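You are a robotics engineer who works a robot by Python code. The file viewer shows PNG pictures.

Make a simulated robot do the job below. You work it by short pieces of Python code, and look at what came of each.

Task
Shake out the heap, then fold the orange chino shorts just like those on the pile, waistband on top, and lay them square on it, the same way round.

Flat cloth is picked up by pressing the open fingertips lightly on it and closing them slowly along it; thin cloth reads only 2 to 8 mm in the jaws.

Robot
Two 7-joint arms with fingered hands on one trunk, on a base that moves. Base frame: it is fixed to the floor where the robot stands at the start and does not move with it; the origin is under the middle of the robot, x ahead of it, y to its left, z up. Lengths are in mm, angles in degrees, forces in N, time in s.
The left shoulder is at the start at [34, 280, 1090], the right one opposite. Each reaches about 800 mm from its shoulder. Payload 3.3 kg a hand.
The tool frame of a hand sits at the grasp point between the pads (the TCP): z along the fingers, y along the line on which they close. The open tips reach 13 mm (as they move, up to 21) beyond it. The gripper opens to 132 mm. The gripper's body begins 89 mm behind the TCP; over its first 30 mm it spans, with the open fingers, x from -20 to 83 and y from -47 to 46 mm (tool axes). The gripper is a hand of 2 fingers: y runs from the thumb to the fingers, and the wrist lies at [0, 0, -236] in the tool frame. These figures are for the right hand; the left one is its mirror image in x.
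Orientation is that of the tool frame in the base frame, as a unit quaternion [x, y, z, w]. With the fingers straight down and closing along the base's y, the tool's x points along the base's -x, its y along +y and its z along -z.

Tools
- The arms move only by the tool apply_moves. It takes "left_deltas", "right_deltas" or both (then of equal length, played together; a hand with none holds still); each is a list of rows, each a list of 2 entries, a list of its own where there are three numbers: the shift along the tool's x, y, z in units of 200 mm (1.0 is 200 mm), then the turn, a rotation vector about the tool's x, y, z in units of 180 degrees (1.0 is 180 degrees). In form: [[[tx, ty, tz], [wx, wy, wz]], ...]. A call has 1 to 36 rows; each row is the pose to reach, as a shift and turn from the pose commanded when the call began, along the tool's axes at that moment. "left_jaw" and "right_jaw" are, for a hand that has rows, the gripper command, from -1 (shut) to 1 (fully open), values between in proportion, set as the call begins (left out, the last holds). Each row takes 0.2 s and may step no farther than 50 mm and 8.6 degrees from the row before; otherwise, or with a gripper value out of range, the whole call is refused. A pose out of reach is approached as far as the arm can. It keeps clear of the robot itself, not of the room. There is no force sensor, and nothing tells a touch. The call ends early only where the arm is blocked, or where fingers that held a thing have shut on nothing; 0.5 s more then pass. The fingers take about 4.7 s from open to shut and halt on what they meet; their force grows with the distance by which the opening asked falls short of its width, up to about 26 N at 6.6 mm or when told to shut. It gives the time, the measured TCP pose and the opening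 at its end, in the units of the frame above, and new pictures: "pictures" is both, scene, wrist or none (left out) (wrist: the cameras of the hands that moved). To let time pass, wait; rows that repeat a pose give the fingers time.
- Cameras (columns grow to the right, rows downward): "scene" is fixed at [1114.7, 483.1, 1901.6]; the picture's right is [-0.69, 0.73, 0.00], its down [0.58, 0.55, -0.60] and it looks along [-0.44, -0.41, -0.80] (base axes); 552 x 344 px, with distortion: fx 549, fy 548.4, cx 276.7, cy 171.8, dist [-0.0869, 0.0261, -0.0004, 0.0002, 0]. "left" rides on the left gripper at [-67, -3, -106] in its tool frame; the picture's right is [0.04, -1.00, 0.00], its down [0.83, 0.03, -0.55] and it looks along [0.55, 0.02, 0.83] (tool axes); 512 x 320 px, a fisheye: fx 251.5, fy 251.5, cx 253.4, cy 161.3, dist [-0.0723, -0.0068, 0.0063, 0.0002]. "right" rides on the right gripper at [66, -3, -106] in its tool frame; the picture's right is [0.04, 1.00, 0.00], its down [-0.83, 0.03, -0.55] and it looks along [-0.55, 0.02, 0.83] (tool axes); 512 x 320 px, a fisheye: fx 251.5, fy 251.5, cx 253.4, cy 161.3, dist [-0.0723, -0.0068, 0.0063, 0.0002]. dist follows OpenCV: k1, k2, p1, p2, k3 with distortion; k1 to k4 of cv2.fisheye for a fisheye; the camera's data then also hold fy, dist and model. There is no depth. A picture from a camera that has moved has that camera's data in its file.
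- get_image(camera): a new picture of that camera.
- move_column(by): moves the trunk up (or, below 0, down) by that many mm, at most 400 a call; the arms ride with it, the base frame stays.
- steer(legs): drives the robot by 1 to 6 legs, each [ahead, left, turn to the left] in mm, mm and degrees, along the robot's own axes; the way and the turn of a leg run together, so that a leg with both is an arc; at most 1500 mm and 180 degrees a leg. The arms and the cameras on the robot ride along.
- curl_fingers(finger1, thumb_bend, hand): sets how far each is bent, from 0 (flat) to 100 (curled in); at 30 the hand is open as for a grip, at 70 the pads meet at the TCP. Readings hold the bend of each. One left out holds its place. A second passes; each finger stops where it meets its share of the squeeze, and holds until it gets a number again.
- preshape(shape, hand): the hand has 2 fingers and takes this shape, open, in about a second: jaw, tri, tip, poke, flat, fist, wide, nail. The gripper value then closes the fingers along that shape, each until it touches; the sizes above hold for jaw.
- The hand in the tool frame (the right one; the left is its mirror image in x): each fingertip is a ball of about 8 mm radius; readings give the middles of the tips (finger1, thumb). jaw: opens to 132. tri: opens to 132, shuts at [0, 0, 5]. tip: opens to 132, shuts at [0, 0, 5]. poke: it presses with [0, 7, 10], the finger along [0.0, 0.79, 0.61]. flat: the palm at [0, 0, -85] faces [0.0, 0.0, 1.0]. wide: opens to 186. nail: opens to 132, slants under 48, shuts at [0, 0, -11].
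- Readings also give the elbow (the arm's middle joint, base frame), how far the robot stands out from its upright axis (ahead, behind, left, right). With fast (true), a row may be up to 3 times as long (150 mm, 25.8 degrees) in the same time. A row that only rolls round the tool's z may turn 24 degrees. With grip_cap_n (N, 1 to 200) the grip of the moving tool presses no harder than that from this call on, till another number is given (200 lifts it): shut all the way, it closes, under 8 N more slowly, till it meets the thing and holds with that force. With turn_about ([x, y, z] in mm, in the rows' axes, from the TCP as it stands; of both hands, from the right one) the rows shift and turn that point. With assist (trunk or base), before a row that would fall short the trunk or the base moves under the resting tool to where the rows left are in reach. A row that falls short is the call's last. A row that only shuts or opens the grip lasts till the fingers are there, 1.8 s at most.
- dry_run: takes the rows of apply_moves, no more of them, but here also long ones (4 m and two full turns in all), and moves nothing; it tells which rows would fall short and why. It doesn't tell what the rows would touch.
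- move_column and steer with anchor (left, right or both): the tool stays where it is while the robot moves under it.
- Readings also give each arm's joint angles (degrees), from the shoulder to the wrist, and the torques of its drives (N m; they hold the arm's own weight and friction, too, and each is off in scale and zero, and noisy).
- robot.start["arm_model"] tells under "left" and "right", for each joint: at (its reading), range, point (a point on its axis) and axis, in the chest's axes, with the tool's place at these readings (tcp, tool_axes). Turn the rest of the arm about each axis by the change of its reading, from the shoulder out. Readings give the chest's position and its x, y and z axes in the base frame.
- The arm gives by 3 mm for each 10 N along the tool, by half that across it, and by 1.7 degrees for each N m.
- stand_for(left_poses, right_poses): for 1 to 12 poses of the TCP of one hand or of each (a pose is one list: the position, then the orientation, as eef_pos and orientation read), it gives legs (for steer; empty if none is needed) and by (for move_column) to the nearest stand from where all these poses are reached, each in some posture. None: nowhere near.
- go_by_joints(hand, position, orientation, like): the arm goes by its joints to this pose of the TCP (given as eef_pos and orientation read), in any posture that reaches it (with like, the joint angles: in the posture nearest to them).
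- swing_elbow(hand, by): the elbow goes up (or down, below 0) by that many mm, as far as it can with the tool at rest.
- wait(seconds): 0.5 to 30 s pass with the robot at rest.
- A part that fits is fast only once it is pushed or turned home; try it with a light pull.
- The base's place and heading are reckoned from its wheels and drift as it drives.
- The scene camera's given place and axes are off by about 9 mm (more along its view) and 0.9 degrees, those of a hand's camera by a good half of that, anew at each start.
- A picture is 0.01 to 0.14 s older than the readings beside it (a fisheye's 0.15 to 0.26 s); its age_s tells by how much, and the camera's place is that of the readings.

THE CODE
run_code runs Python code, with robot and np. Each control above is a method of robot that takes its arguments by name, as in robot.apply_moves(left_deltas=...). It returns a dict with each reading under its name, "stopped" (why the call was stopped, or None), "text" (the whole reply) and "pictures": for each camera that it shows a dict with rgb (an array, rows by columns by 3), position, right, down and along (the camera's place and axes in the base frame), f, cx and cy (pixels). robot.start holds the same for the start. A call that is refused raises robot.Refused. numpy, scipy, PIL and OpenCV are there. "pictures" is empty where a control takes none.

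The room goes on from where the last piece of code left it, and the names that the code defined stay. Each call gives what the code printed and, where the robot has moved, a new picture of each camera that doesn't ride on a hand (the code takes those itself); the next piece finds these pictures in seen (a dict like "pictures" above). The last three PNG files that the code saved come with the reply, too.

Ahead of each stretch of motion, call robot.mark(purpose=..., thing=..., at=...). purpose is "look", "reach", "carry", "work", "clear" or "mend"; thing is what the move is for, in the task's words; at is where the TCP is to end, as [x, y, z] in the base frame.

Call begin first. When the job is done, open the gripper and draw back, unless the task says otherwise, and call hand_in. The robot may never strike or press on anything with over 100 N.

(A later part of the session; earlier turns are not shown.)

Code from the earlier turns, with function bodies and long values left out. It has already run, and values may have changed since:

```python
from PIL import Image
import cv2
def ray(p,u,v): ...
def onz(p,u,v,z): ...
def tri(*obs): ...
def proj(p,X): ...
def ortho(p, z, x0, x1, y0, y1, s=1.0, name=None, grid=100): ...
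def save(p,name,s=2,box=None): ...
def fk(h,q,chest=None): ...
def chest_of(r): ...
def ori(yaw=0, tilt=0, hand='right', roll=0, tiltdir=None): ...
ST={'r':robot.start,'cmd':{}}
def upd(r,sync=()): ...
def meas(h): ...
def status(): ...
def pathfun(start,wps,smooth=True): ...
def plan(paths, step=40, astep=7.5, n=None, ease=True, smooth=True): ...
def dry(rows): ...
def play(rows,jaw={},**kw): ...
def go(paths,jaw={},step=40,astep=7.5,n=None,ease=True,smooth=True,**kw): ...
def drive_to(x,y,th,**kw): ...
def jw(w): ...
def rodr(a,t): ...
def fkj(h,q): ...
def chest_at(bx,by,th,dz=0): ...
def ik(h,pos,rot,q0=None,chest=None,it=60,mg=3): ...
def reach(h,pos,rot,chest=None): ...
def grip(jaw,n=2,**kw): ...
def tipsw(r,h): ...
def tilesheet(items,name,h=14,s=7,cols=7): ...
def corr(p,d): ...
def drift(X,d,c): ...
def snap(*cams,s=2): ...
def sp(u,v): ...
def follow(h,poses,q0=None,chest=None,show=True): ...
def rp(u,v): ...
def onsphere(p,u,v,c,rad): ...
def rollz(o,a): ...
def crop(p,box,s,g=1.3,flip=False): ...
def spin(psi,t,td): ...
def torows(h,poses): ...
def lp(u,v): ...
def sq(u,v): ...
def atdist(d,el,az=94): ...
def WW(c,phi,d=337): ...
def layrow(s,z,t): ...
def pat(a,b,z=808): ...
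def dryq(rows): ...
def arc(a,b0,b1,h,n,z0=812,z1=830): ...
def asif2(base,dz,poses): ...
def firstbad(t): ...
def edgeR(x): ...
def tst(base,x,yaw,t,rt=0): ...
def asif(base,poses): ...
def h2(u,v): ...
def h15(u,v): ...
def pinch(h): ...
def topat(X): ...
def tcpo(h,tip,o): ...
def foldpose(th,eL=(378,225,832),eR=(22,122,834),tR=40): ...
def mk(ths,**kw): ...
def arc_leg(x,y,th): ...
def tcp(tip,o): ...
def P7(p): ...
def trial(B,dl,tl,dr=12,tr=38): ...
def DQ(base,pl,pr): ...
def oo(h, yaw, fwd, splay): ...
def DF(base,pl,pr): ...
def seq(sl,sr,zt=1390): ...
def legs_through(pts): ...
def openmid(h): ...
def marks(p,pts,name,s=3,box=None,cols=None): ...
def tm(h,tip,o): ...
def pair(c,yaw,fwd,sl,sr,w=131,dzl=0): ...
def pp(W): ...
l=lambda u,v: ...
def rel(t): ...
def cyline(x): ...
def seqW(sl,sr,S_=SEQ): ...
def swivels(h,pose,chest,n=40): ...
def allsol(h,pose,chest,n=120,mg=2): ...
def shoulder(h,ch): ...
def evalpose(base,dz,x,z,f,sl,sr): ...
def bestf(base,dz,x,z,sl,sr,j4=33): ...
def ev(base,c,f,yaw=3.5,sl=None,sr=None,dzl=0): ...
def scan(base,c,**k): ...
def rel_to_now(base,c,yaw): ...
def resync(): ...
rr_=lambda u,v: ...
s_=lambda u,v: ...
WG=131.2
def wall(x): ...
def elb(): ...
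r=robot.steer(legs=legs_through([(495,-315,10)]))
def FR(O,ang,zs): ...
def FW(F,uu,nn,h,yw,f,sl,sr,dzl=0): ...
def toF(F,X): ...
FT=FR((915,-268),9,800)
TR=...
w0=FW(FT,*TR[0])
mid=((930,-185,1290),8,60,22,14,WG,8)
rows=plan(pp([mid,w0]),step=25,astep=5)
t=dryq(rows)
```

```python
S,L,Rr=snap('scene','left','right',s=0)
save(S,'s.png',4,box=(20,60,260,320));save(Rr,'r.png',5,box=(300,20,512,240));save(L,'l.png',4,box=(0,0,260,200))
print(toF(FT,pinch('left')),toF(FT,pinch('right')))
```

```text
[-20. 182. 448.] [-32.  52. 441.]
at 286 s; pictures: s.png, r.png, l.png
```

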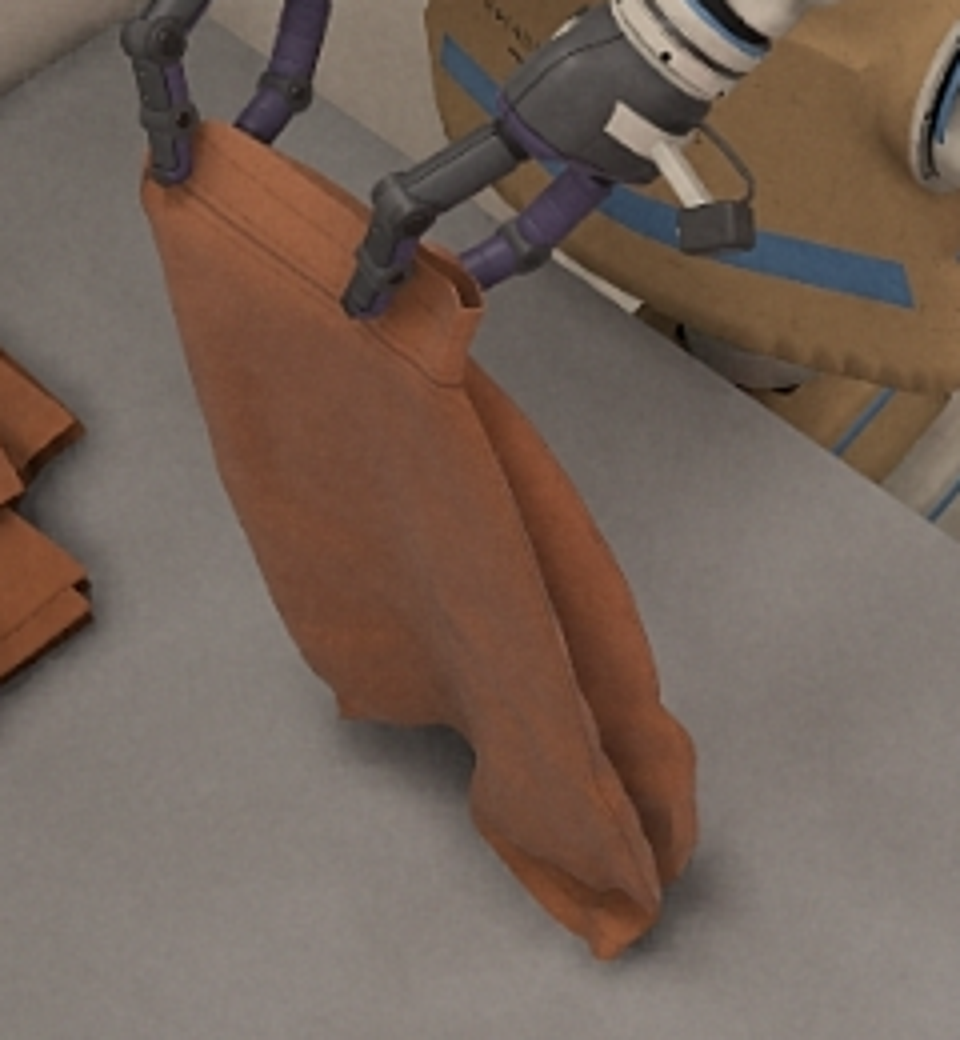

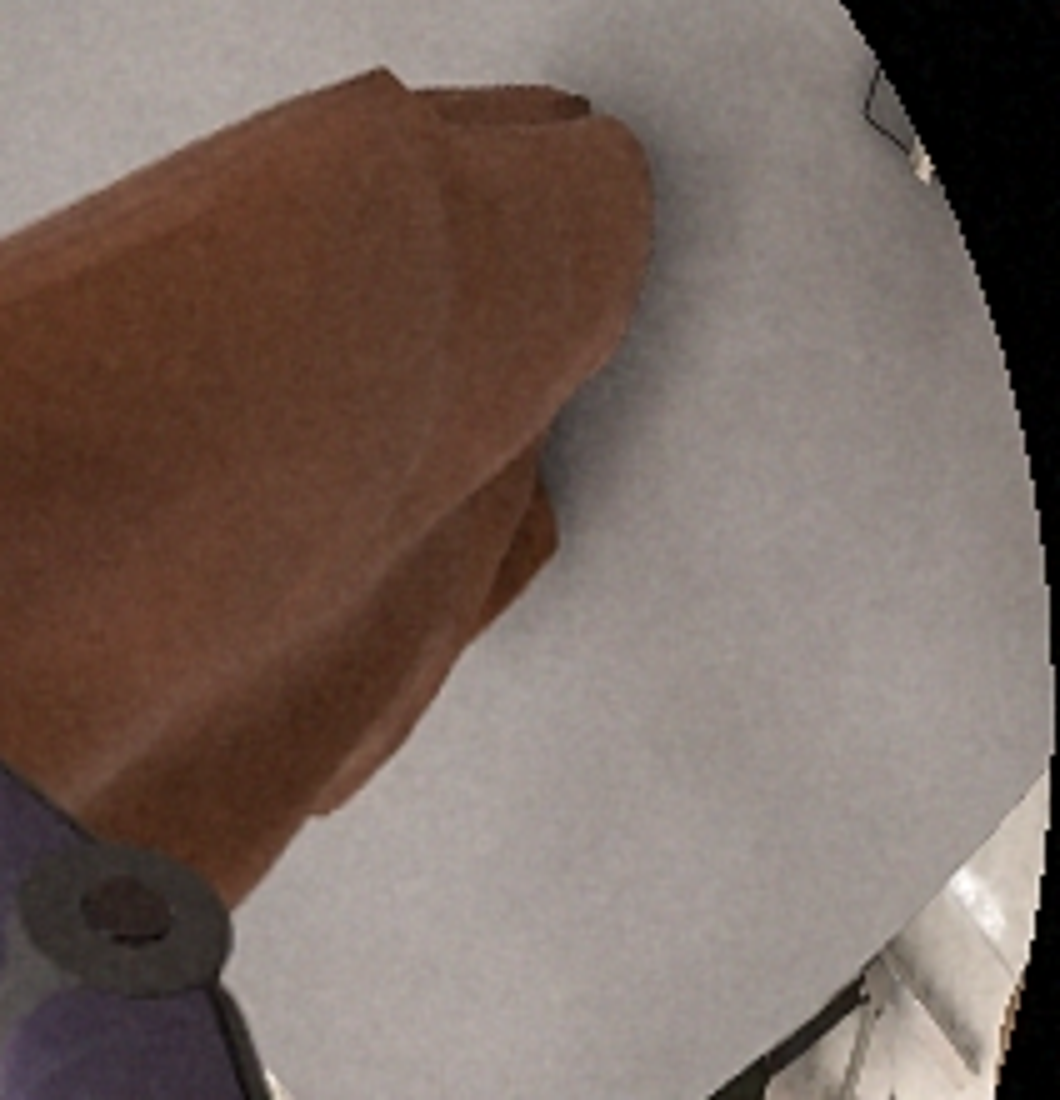

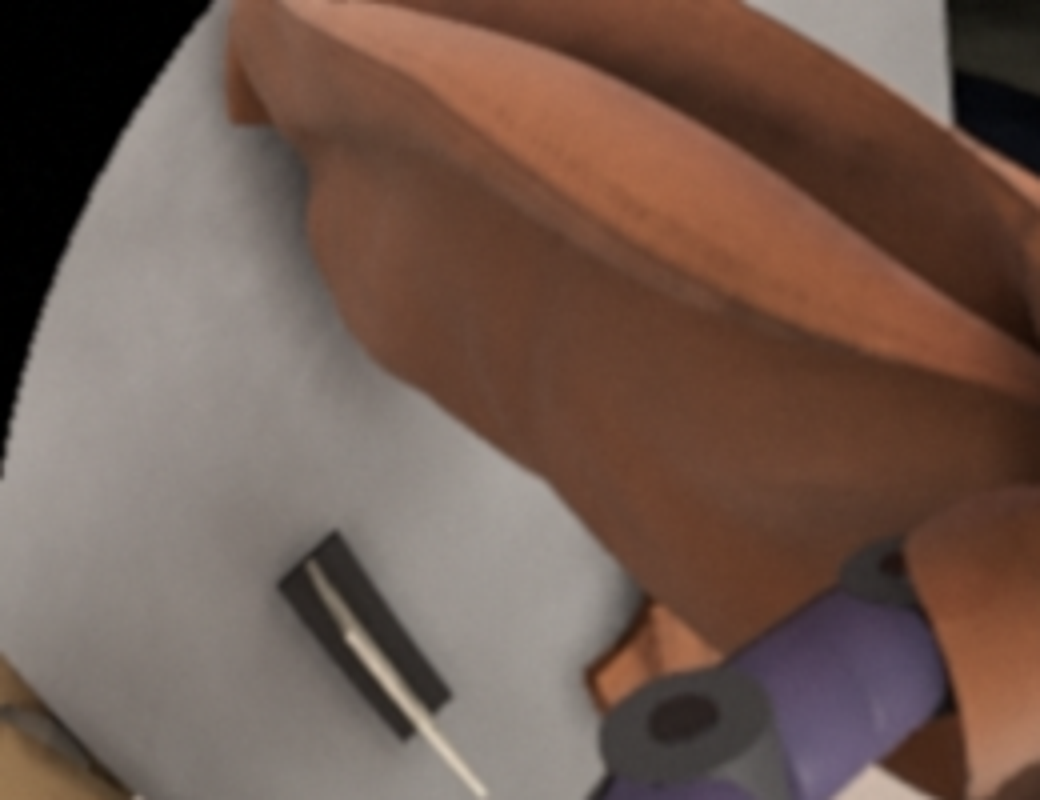

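```python
s_=lambda u,v:(S,20+u/4-.5,60+v/4-.5);rr_=lambda u,v:(Rr,300+u/5-.5,20+v/5-.5);l=lambda u,v:(L,u/4-.5,v/4-.5)
def T(nm,*o): X,res=tri(*o);print(nm,X,toF(FT,X),res)
T('inner hem',s_(342,718),rr_(588,105))
T('inner hem b',s_(342,718),rr_(545,87))
T('outer hem',s_(608,958),rr_(556,548))
T('outer hem b',s_(660,905),rr_(556,548))
T('outer hem c',s_(690,860),rr_(556,548),l(232,125))
T('outer hem d',rr_(556,548),l(232,125))
T('crotch',s_(222,470),rr_(383,68))
for uv in[(342,718),(470,740),(475,815),(608,958),(660,905),(690,860)]: print(uv,toF(FT,onz(*s_(*uv),805)),toF(FT,onz(*s_(*uv),830)))
```

```text
inner hem [ 909.4 -230.1  802.6] [ 0. 38.  3.] [7.1, 7.1]
inner hem b [ 918.3 -225.6  815.2] [10. 41. 15.] [0.4, 0.4]
outer hem [864.6 -25.6 747.9] [-12. 247. -52.] [32.6, 32.6]
outer hem b [844.6 -27.1 759.3] [-32. 249. -41.] [12.7, 12.7]
outer hem c [831.4 -44.7 783. ] [-48. 234. -17.] [15.4, 7.0, 20.4]
outer hem d [829.1 -60.1 824.1] [-52. 219.  24.] [0.1, 0.1]
crotch [ 908.1 -252.1 1022.8] [ -4.  17. 223.] [2.8, 2.8]
(342, 718) [ 7. 35.  5.] [14. 51. 30.]
(470, 740) [-25. 107.   5.] [-17. 120.  30.]
(475, 815) [ 10. 142.   5.] [ 16. 154.  30.]
(608, 958) [ 33. 259.   5.] [ 40. 269.  30.]
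(660, 905) [ -7. 262.   5.] [  0. 272.  30.]
(690, 860) [-37. 259.   5.] [-29. 269.  30.]
at 286 s; pictures: none, as the robot has not moved
```

```python
TR2=[(5,115,428,-5,49,20,16,8),(100,115,416,-5,52,20,16,8),(175,113,383,-4,56,20,16,8)]
rows=plan(pp([FW(FT,*w) for w in TR2]),step=25,astep=5);t=dryq(rows);print(len(rows['left']),t)
if 'short' not in t: play(rows);status()
S,L,Rr=snap('scene','left','right',s=0)
save(S,'s.png',4,box=(0,100,240,344));save(Rr,'r.png',2);save(L,'l.png',2)
```

```text
11 every row is in reach
left [1051.4, -63.9, 1173.1] cmd [1052.3  -64.  1173.8] w 10.4 q [136.  33. -99.  86. -55.   6. -41.] tips [[-1.1, -7.9, 0.9], [-1.0, -26.8, 4.0]]
right [1062.9, -194.2, 1167.3] cmd [1064.1 -196.1 1167.6] w 9.2 q [ 145.  -10. -111.   64.  -57.    6.  -11.] tips [[-0.2, -7.6, 1.0], [0.2, -25.2, 3.7]]
t 288.2 stopped None base [492.2, -318.2, 9.1] chest [512.6, -313.5, 1089.2] [0.9843, 0.162, -0.0701]
at 289 s; pictures: scene, s.png, r.png, l.png
```

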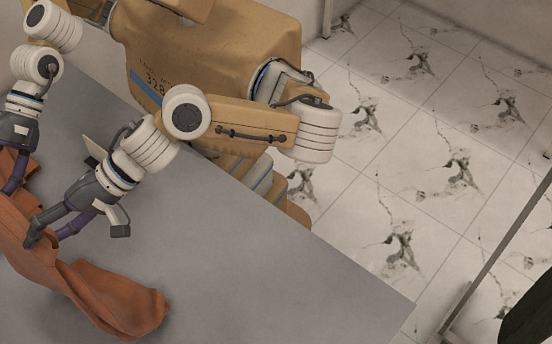

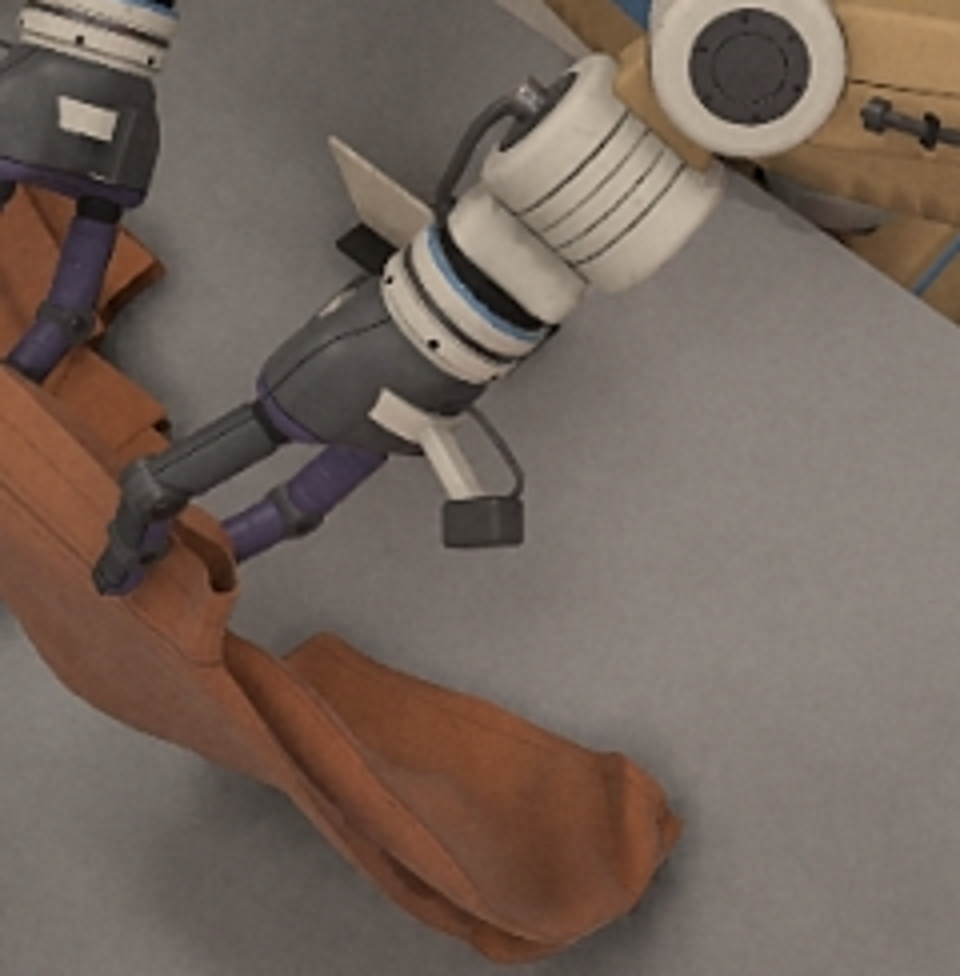

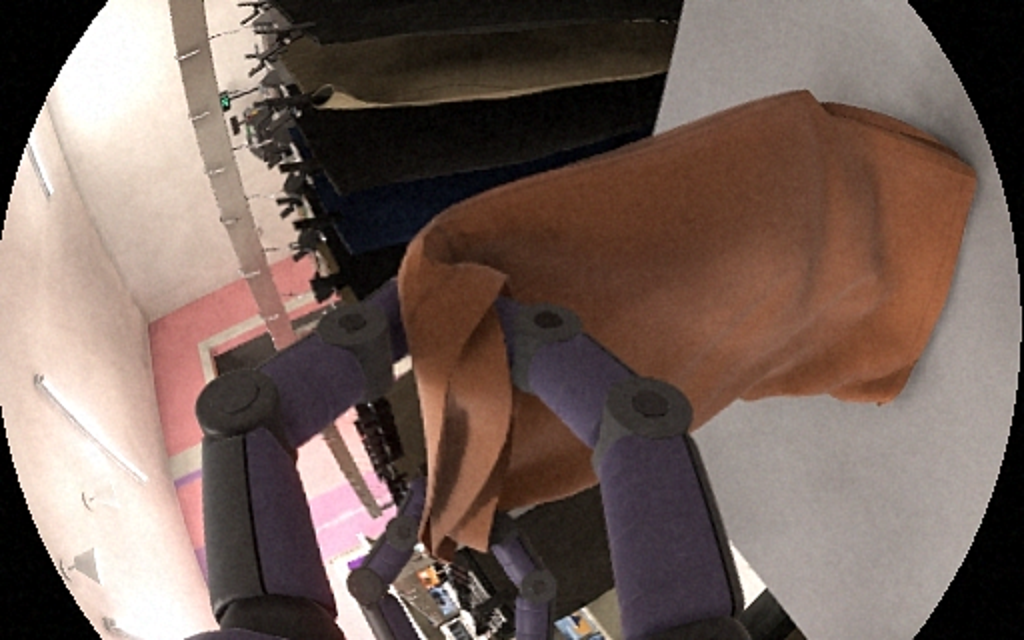

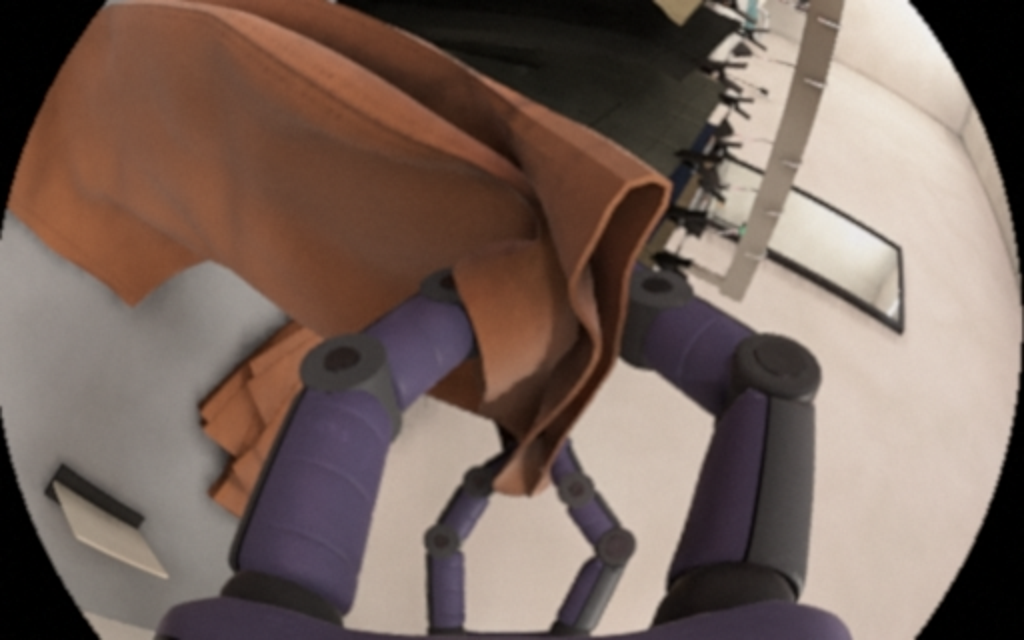

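```python
s_=lambda u,v:(S,u/4-.5,100+v/4-.5);rr_=lambda u,v:(Rr,u/2-.5,v/2-.5);l=lambda u,v:(L,u/2-.5,v/2-.5)
T('inner hem',s_(325,635),rr_(976,175),l(135,305))
T('outer hem',s_(682,822),rr_(882,405))
T('outer hem top',s_(622,757),rr_(908,385))
print(toF(FT,pinch('left')),toF(FT,pinch('right')))
```

```text
inner hem [ 986.  -231.2  809.3] [76. 25.  9.] [2.0, 0.5, 2.1]
outer hem [918.3   2.7 809.1] [ 46. 267.   9.] [1.2, 1.2]
outer hem top [917.8 -44.6 819.5] [ 38. 220.  20.] [1.2, 1.2]
[179. 179. 386.] [169.  50. 380.]
at 289 s; pictures: none, as the robot has not moved
```

```python
TR3=[(218,108,325,-4,57,20,16,8),(255,98,255,-2,56,20,16,5)]
rows=plan(pp([FW(FT,*w) for w in TR3]),step=25,astep=5);t=dryq(rows);print(len(rows['left']),t)
if 'short' not in t: play(rows);status()
S,L,Rr=snap('scene','left','right',s=0)
save(S,'s.png',4,box=(0,100,240,344));save(Rr,'r.png',2);save(L,'l.png',2)
```

```text
8 every row is in reach
left [1131.6, -66.3, 1044.9] cmd [1131.4  -67.  1044.3] w 10.4 q [ 119.   28. -106.   79.  -38.   -5.  -47.] tips [[-1.1, -7.9, 0.9], [-1.0, -26.8, 4.0]]
right [1147.4, -196.2, 1041.4] cmd [1147.9 -198.6 1041.1] w 9.2 q [ 126.   -9. -122.   60.  -41.   -3.  -17.] tips [[-0.2, -7.6, 1.0], [0.2, -25.2, 3.7]]
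t 291.8 stopped None base [492.2, -318.2, 9.1] chest [512.9, -313.5, 1089.0] [0.9843, 0.1619, -0.0704]
at 292 s; pictures: scene, s.png, r.png, l.png
```

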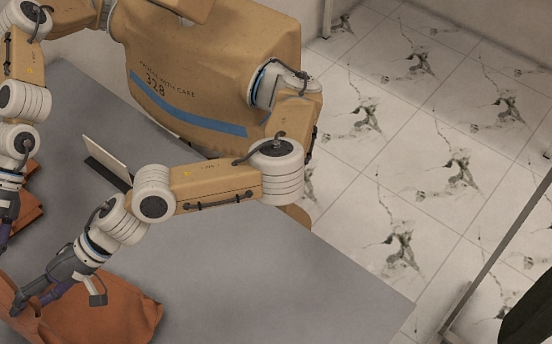

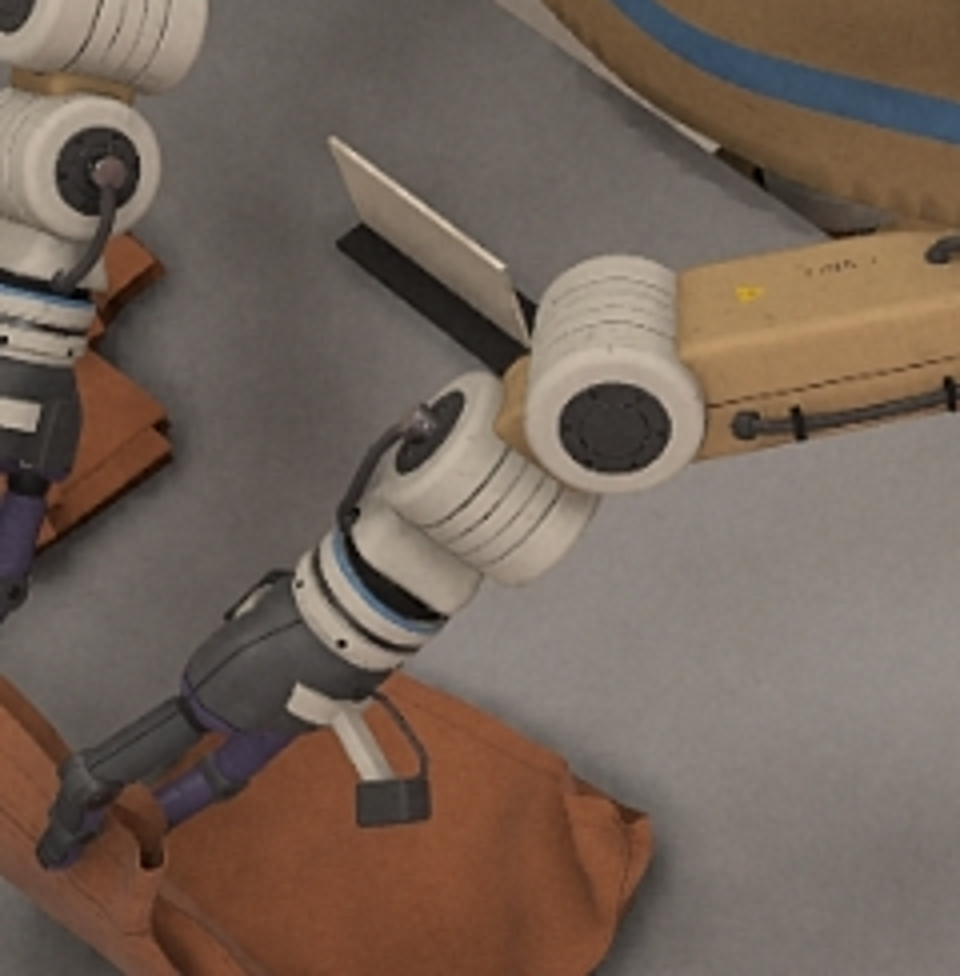

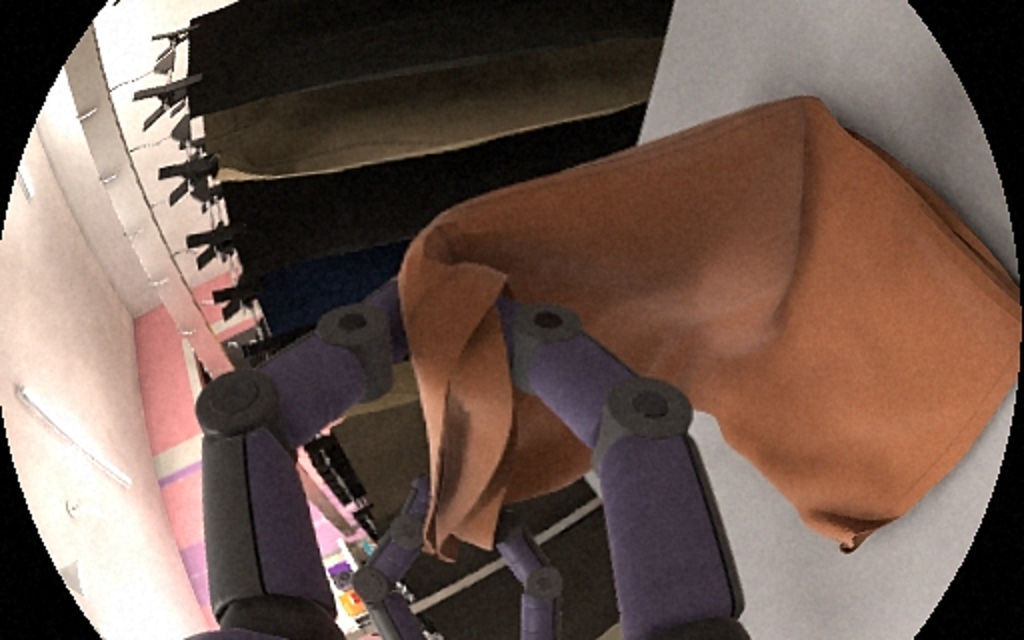

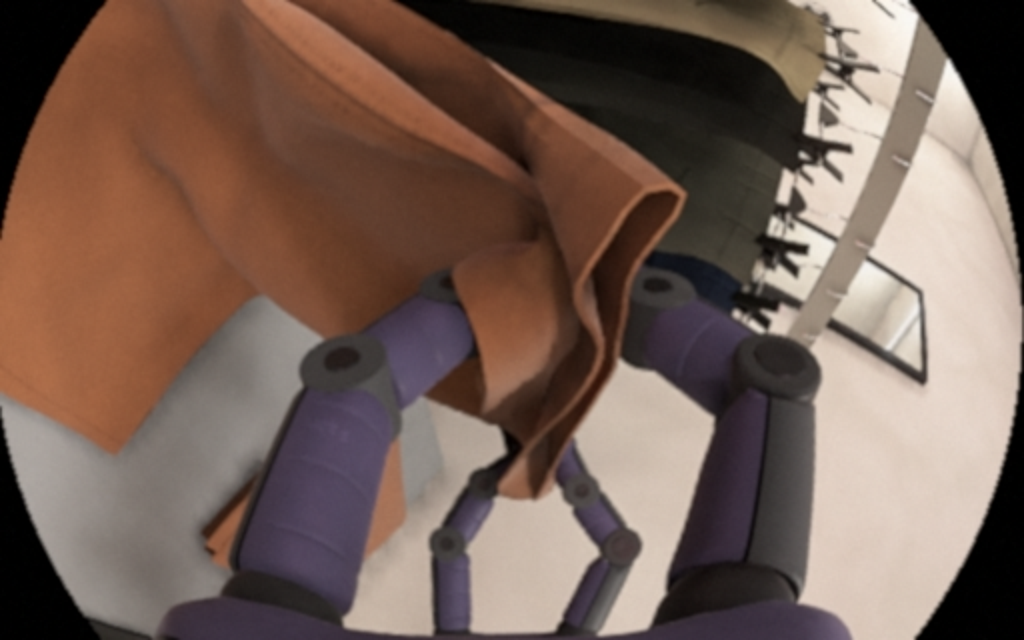

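```python
print('inner hem',toF(FT,onz(*l(115,452),812)));T('outer hem',s_(650,820),rr_(848,552))
T('crotch',rr_(812,97),l(258,295))
TR4=[(195,92,195,0,40,20,16,2),(105,88,115,0,20,20,16,0),(42,87,45,0,8,20,16,0)]
rows=plan(pp([FW(FT,*w) for w in TR4]),step=25,astep=5);t=dryq(rows);print(len(rows['left']),t)
if 'short' not in t: play(rows);status()
S,L,Rr=snap('scene','left','right',s=0)
save(S,'s.png',4,box=(0,100,240,344));save(Rr,'r.png',2);save(L,'l.png',2)
```

```text
inner hem [75. 22. 12.]
outer hem [934.1  -1.4 829.4] [ 61. 260.  29.] [0.2, 0.2]
crotch [1167.5 -220.4  817.4] [257.   8.  17.] [12.8, 12.8]
14 every row is in reach
left [915.8, -112.8, 845.3] cmd [ 914.8 -112.8  845.2] w 10.4 q [ 109.   31. -103.  101.  -60.   10.  -19.] tips [[-1.1, -7.9, 0.9], [-1.0, -26.8, 4.0]]
right [937.4, -242.6, 846.1] cmd [ 937.  -243.6  846.2] w 9.2 q [ 114.    1. -111.   84.  -54.   16.   -2.] tips [[-0.2, -7.6, 1.0], [0.0, -23.7, 4.3]]
t 295.5 stopped None base [492.2, -318.2, 9.1] chest [512.6, -314.0, 1089.8] [0.9843, 0.162, -0.0698]
at 295 s; pictures: scene, s.png, r.png, l.png
```

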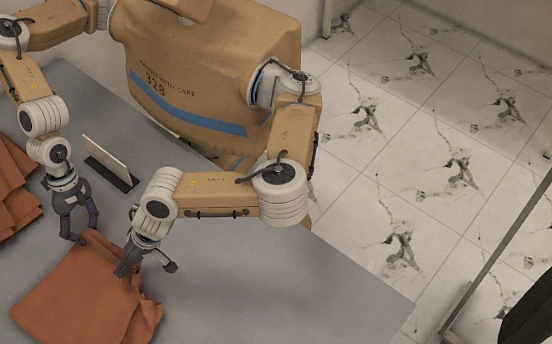

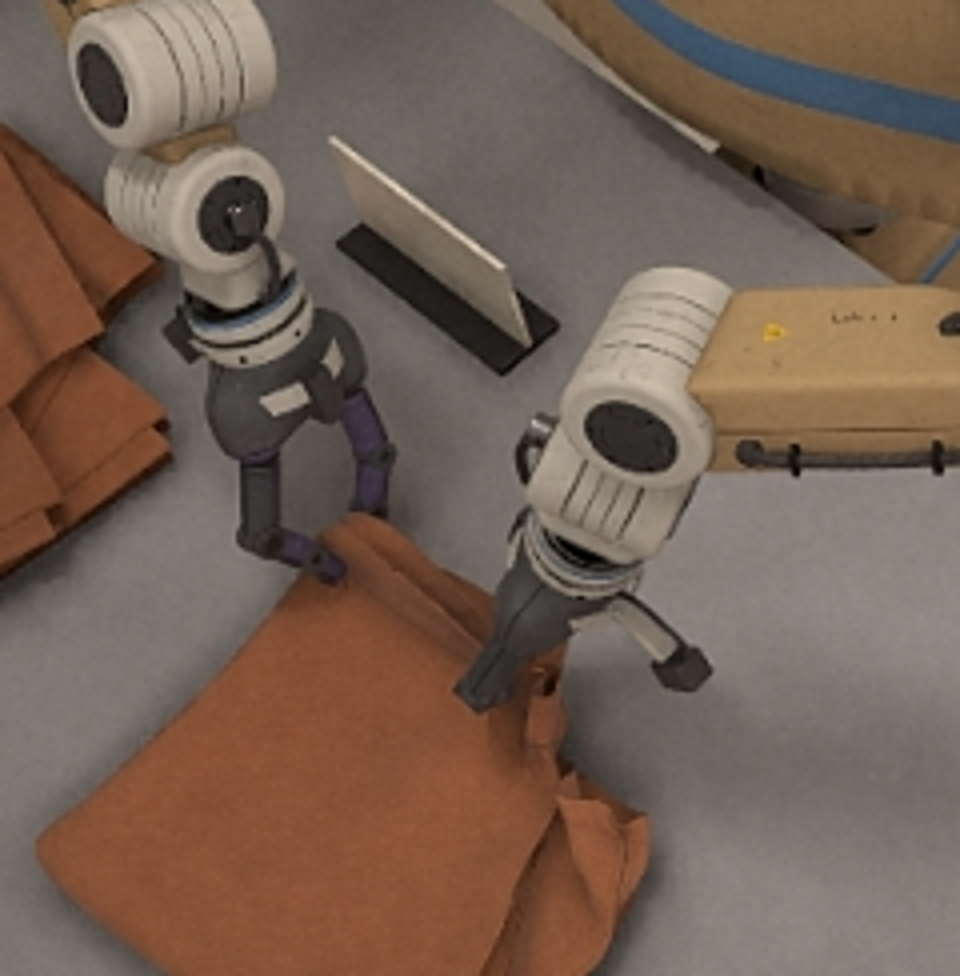

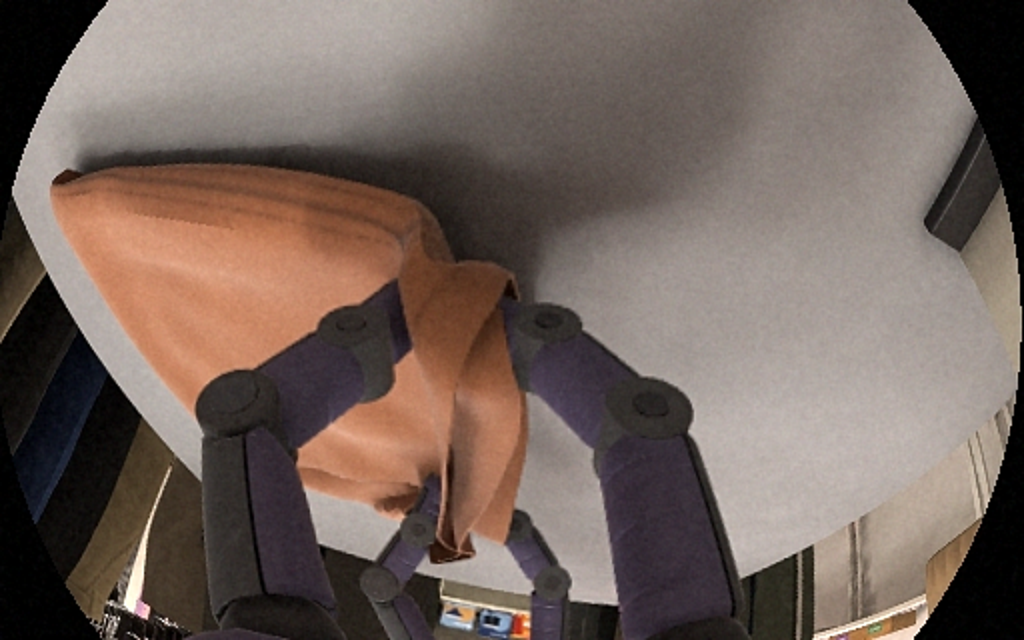

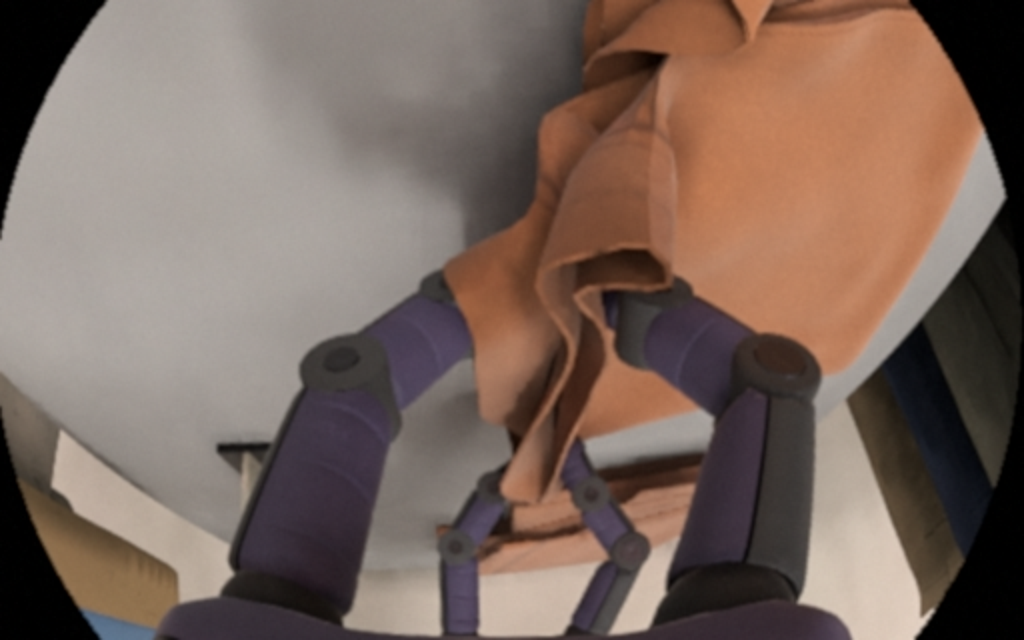

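```python
rows=plan(pp([FW(FT,37,87,27,0,17,20,16,0)]),step=12,astep=4);t=dryq(rows);print(len(rows['left']),t)
play(rows)
robot.mark(purpose='mend',thing='orange chino shorts',at=[900,-180,900])
grip({'left':jw(66),'right':jw(66)},1);status()
S,L,Rr=snap('scene','left','right',s=0)
save(S,'s.png',4,box=(0,100,240,344));save(Rr,'r.png',2);save(L,'l.png',2)
for h in('left','right'): print([toF(FT,t) for t in tipsw(ST['r'],h)])
```

```text
4 every row is in reach
left [910.9, -112.4, 825.8] cmd [ 910.  -113.6  824.4] w 64.4 q [ 106.   35. -104.  112.  -56.   -4.  -17.] tips [[0.1, 39.4, 4.7], [-0.4, -42.5, 4.9]]
right [932.8, -244.1, 826.1] cmd [ 932.1 -244.4  825.6] w 65.0 q [ 113.    3. -112.   96.  -52.   -1.    2.] tips [[-1.0, 40.2, 4.9], [0.3, -42.4, 4.1]]
t 298.0 stopped None base [492.2, -318.2, 9.1] chest [512.1, -314.0, 1089.9] [0.9844, 0.162, -0.0693]
[array([-16., 153.,  10.]), array([ 62., 153.,  34.])]
[array([-16.,  23.,  10.]), array([63., 22., 35.])]
at 298 s; pictures: scene, s.png, r.png, l.png
```

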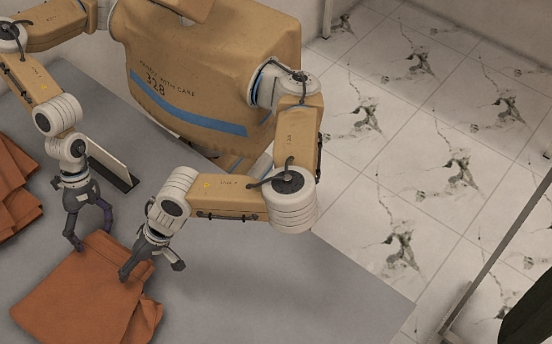

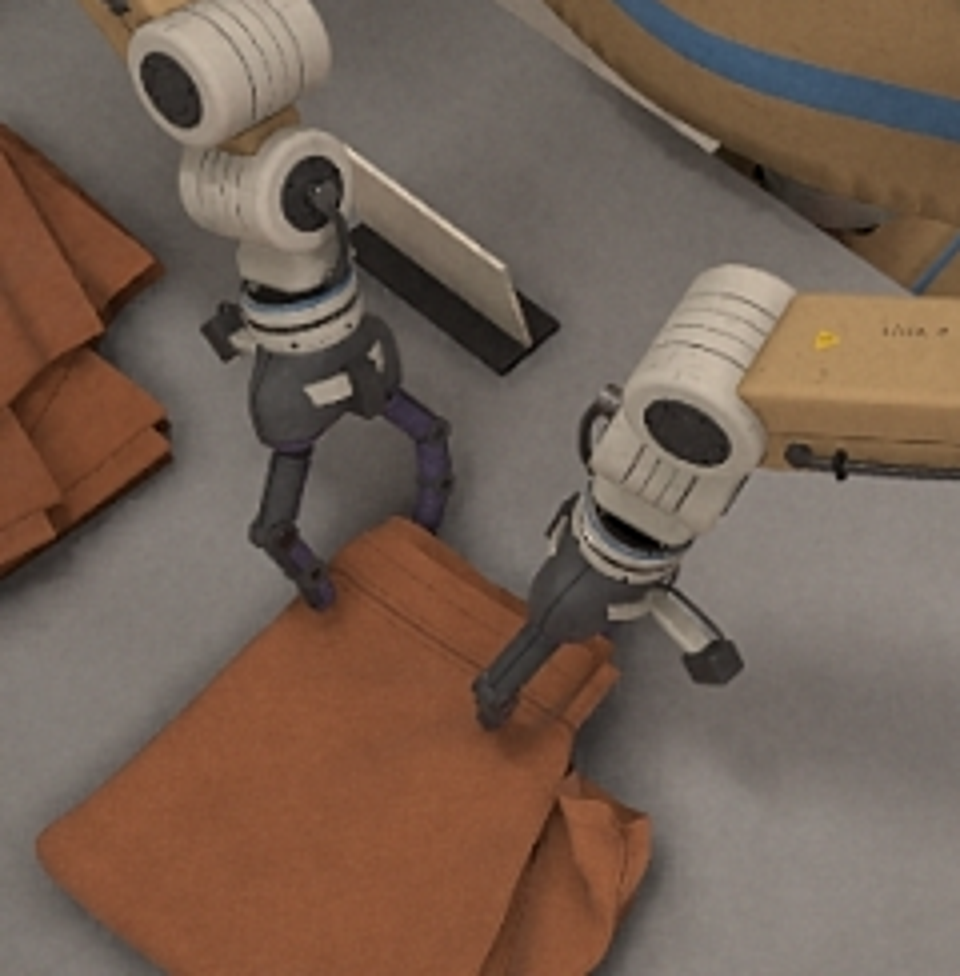

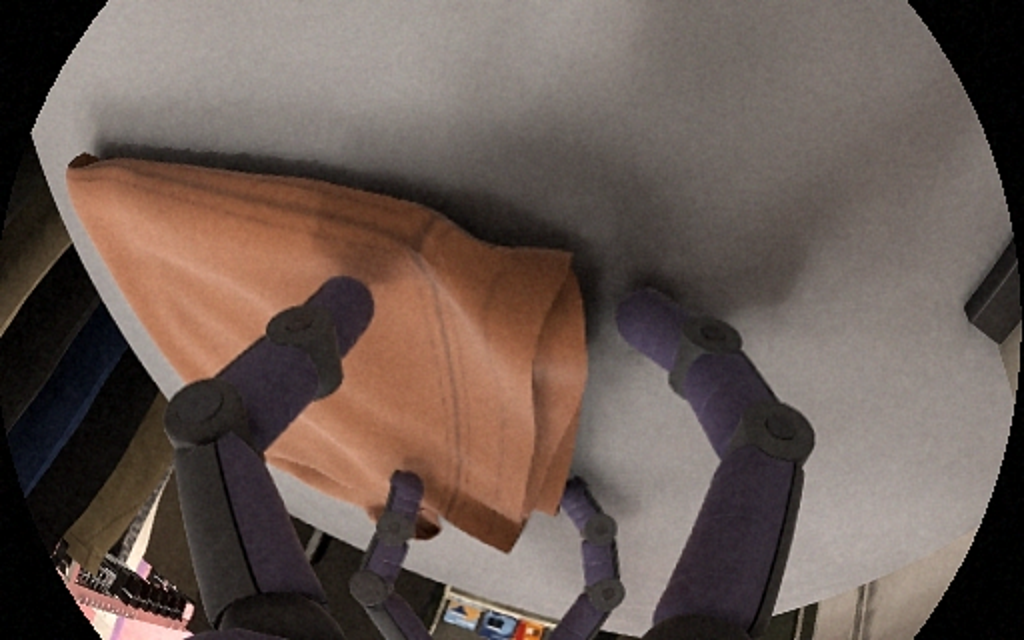

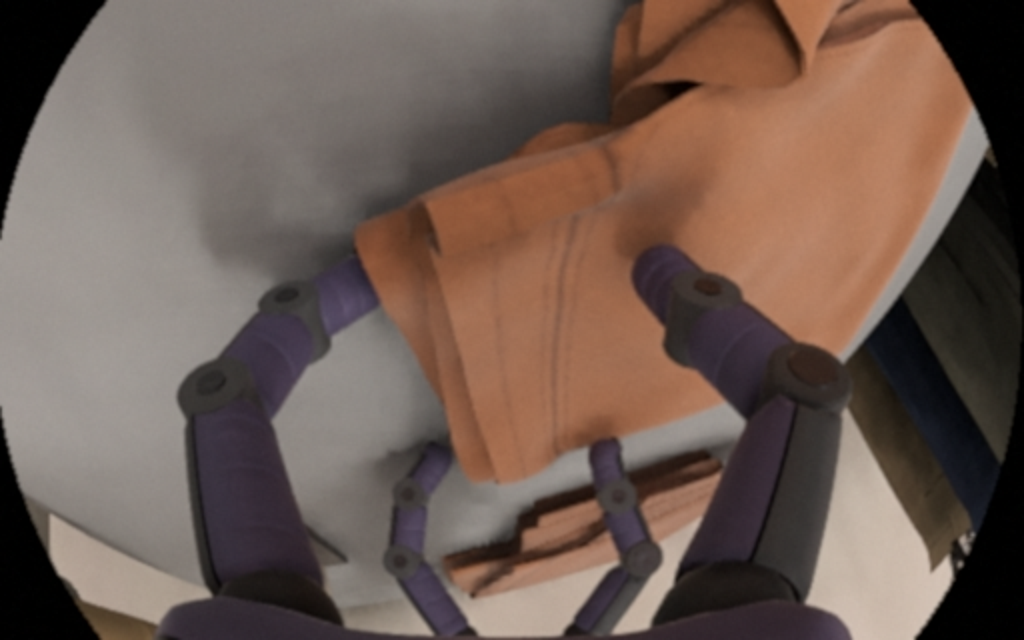

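```python
def shift(h,d,o=None): p,r=ST['cmd'][h];return (p+np.array(d,float),r if o is None else o)
u_,n_=FT['u'],FT['n']
rows=plan({'left':[shift('left',-14*u_+[0,0,14]),shift('left',10*u_+20*n_+[0,0,150],oo('left',9,20,12))],
           'right':[shift('right',-10*u_+[0,0,14]),shift('right',20*u_-60*n_+[0,0,170],oo('right',9,20,5))]},step=30);t=dryq(rows);print(t)
if 'short' not in t: play(rows);status()
S,L,Rr=snap('scene','left','right',s=0)
save(S,'s.png',4,box=(0,100,240,344));save(Rr,'r.png',2);save(L,'l.png',2)
```

```text
every row is in reach
left [918.0, -92.5, 975.1] cmd [916.8 -92.2 974.4] w 66.0 q [ 130.   29. -101.  107.  -70.   15.  -10.] tips [[0.1, 40.7, 4.8], [-0.4, -42.5, 4.9]]
right [961.2, -299.9, 995.7] cmd [ 961.3 -300.5  995.6] w 66.0 q [ 137.    2. -108.   87.  -69.   24.   -4.] tips [[0.6, 40.3, 4.8], [0.3, -42.4, 4.1]]
t 300.8 stopped None base [492.2, -318.2, 9.1] chest [512.1, -314.2, 1088.9] [0.9843, 0.162, -0.0696]
at 301 s; pictures: scene, s.png, r.png, l.png
```

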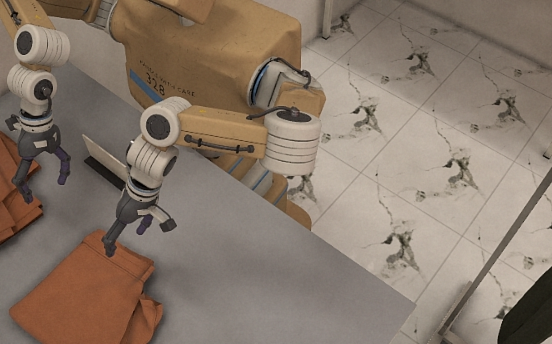

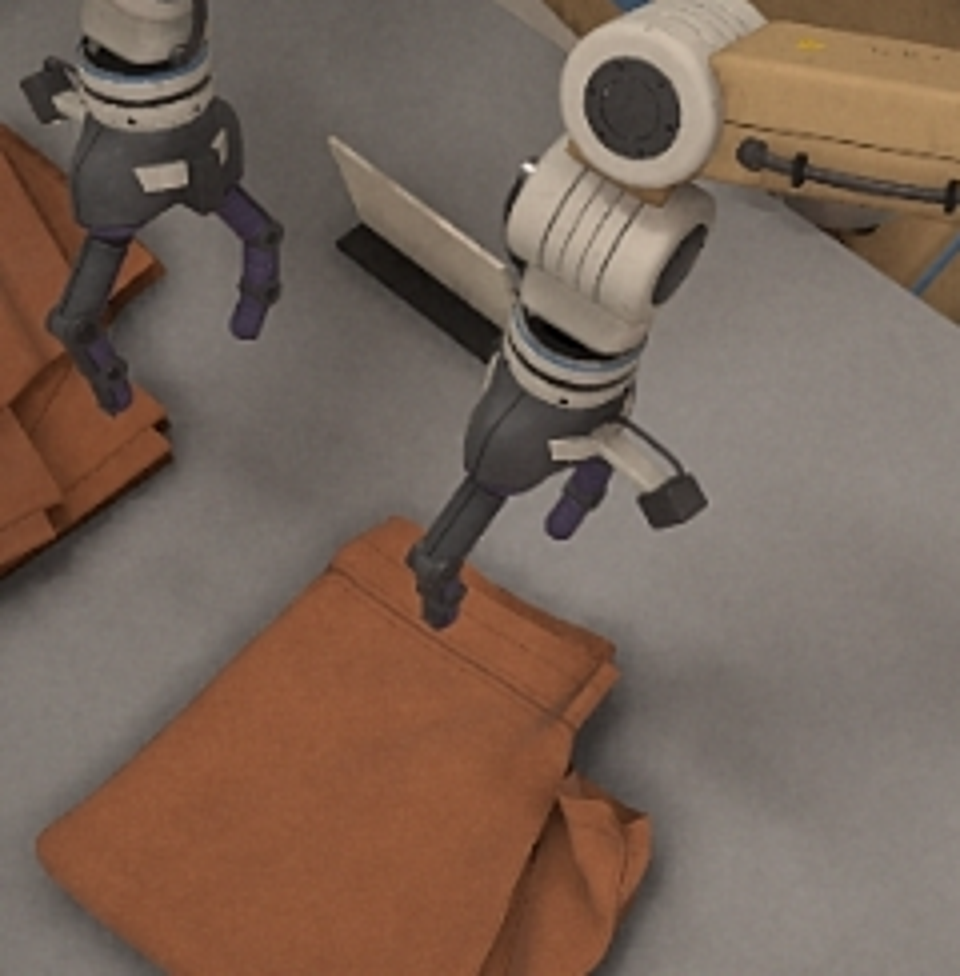

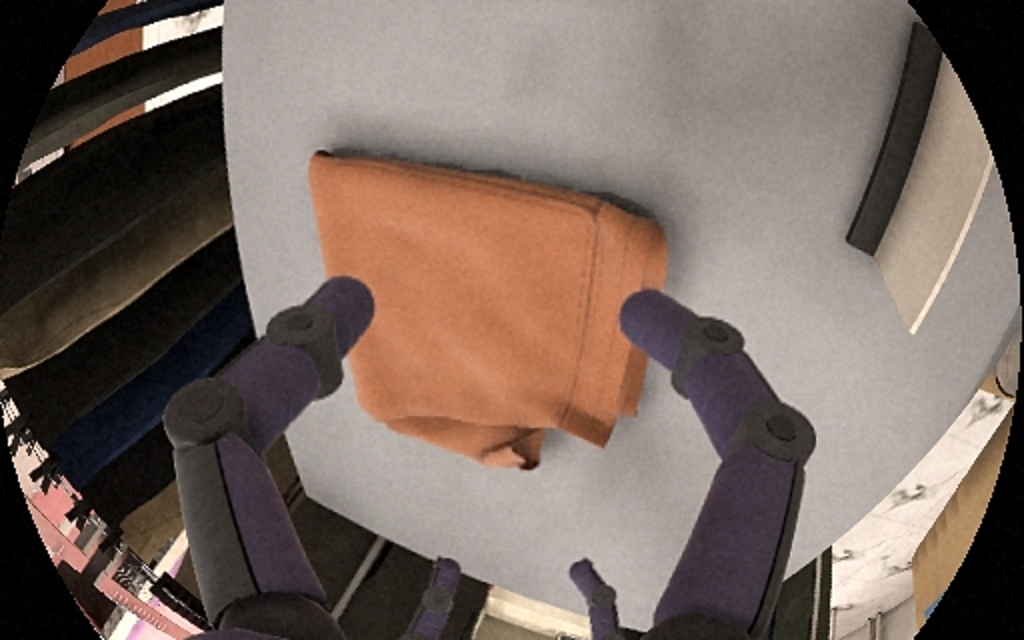

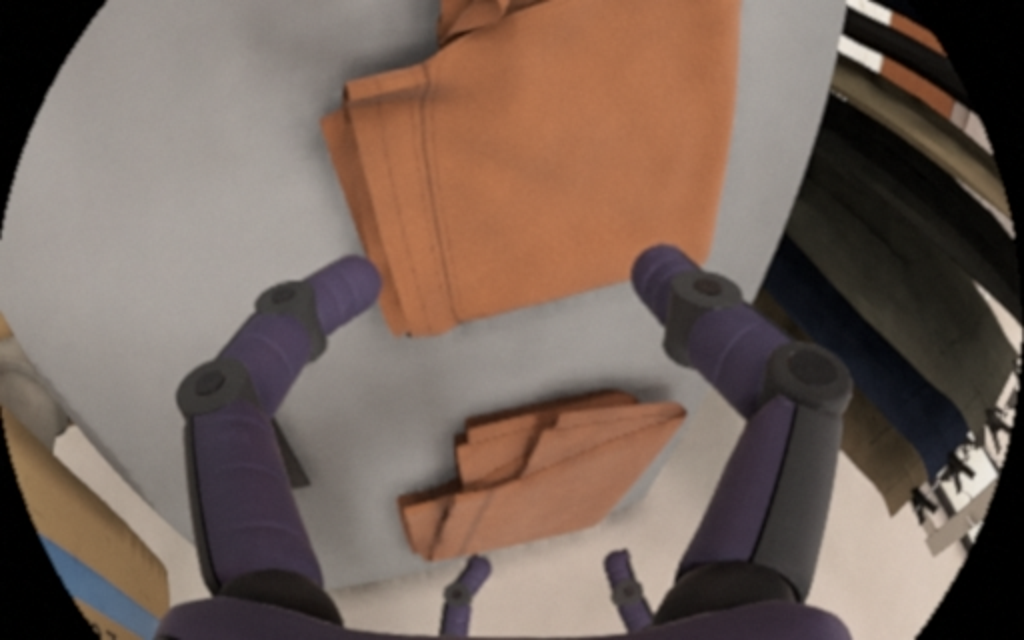

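```python
PATT=np.array([(0,0),(0,192),(38,193),(66,208),(62,295),(268,276),(268,0),(0,0)],float)
def orthoF(p,F,h,u0=-50,u1=330,n0=-60,n1=350,s=2.2,outline=True,name=None):
    us=np.arange(u1,u0,-1/s);ns=np.arange(n1,n0,-1/s);Ug,Ng=np.meshgrid(us,ns,indexing='ij')
    X=F['O']+Ug.reshape(-1,1)*F['u']+Ng.reshape(-1,1)*F['n']+[0,0,h]
    uv=proj(p,X).astype(np.float32);im=np.ascontiguousarray(cv2.remap(p['rgb'],uv[:,0].reshape(Ug.shape),uv[:,1].reshape(Ug.shape),cv2.INTER_CUBIC))
    for k in range(0,301,50):
        r=int((u1-k)*s);cv2.line(im,(0,r),(12,r),(0,255,255),1);cv2.putText(im,str(k),(14,r+4),0,.4,(255,255,0),1)
        c=int((n1-k)*s);cv2.line(im,(c,0),(c,12),(0,255,255),1);cv2.putText(im,str(k),(c+2,22),0,.4,(255,255,0),1)
    if outline: cv2.polylines(im,[np.array([((n1-b)*s,(u1-a)*s) for a,b in PATT],np.int32)],False,(0,255,0),1)
    if name: Image.fromarray(im).save(name)
    return im
orthoF(Rr,FT,22,name='o1.png');orthoF(S,FT,22,name='o2.png')
FP=FR((917,-712),4.5,840);orthoF(L,FP,0,u1=380,n1=380,name='o3.png');
```

```text
at 301 s; pictures: o1.png, o2.png, o3.png
```

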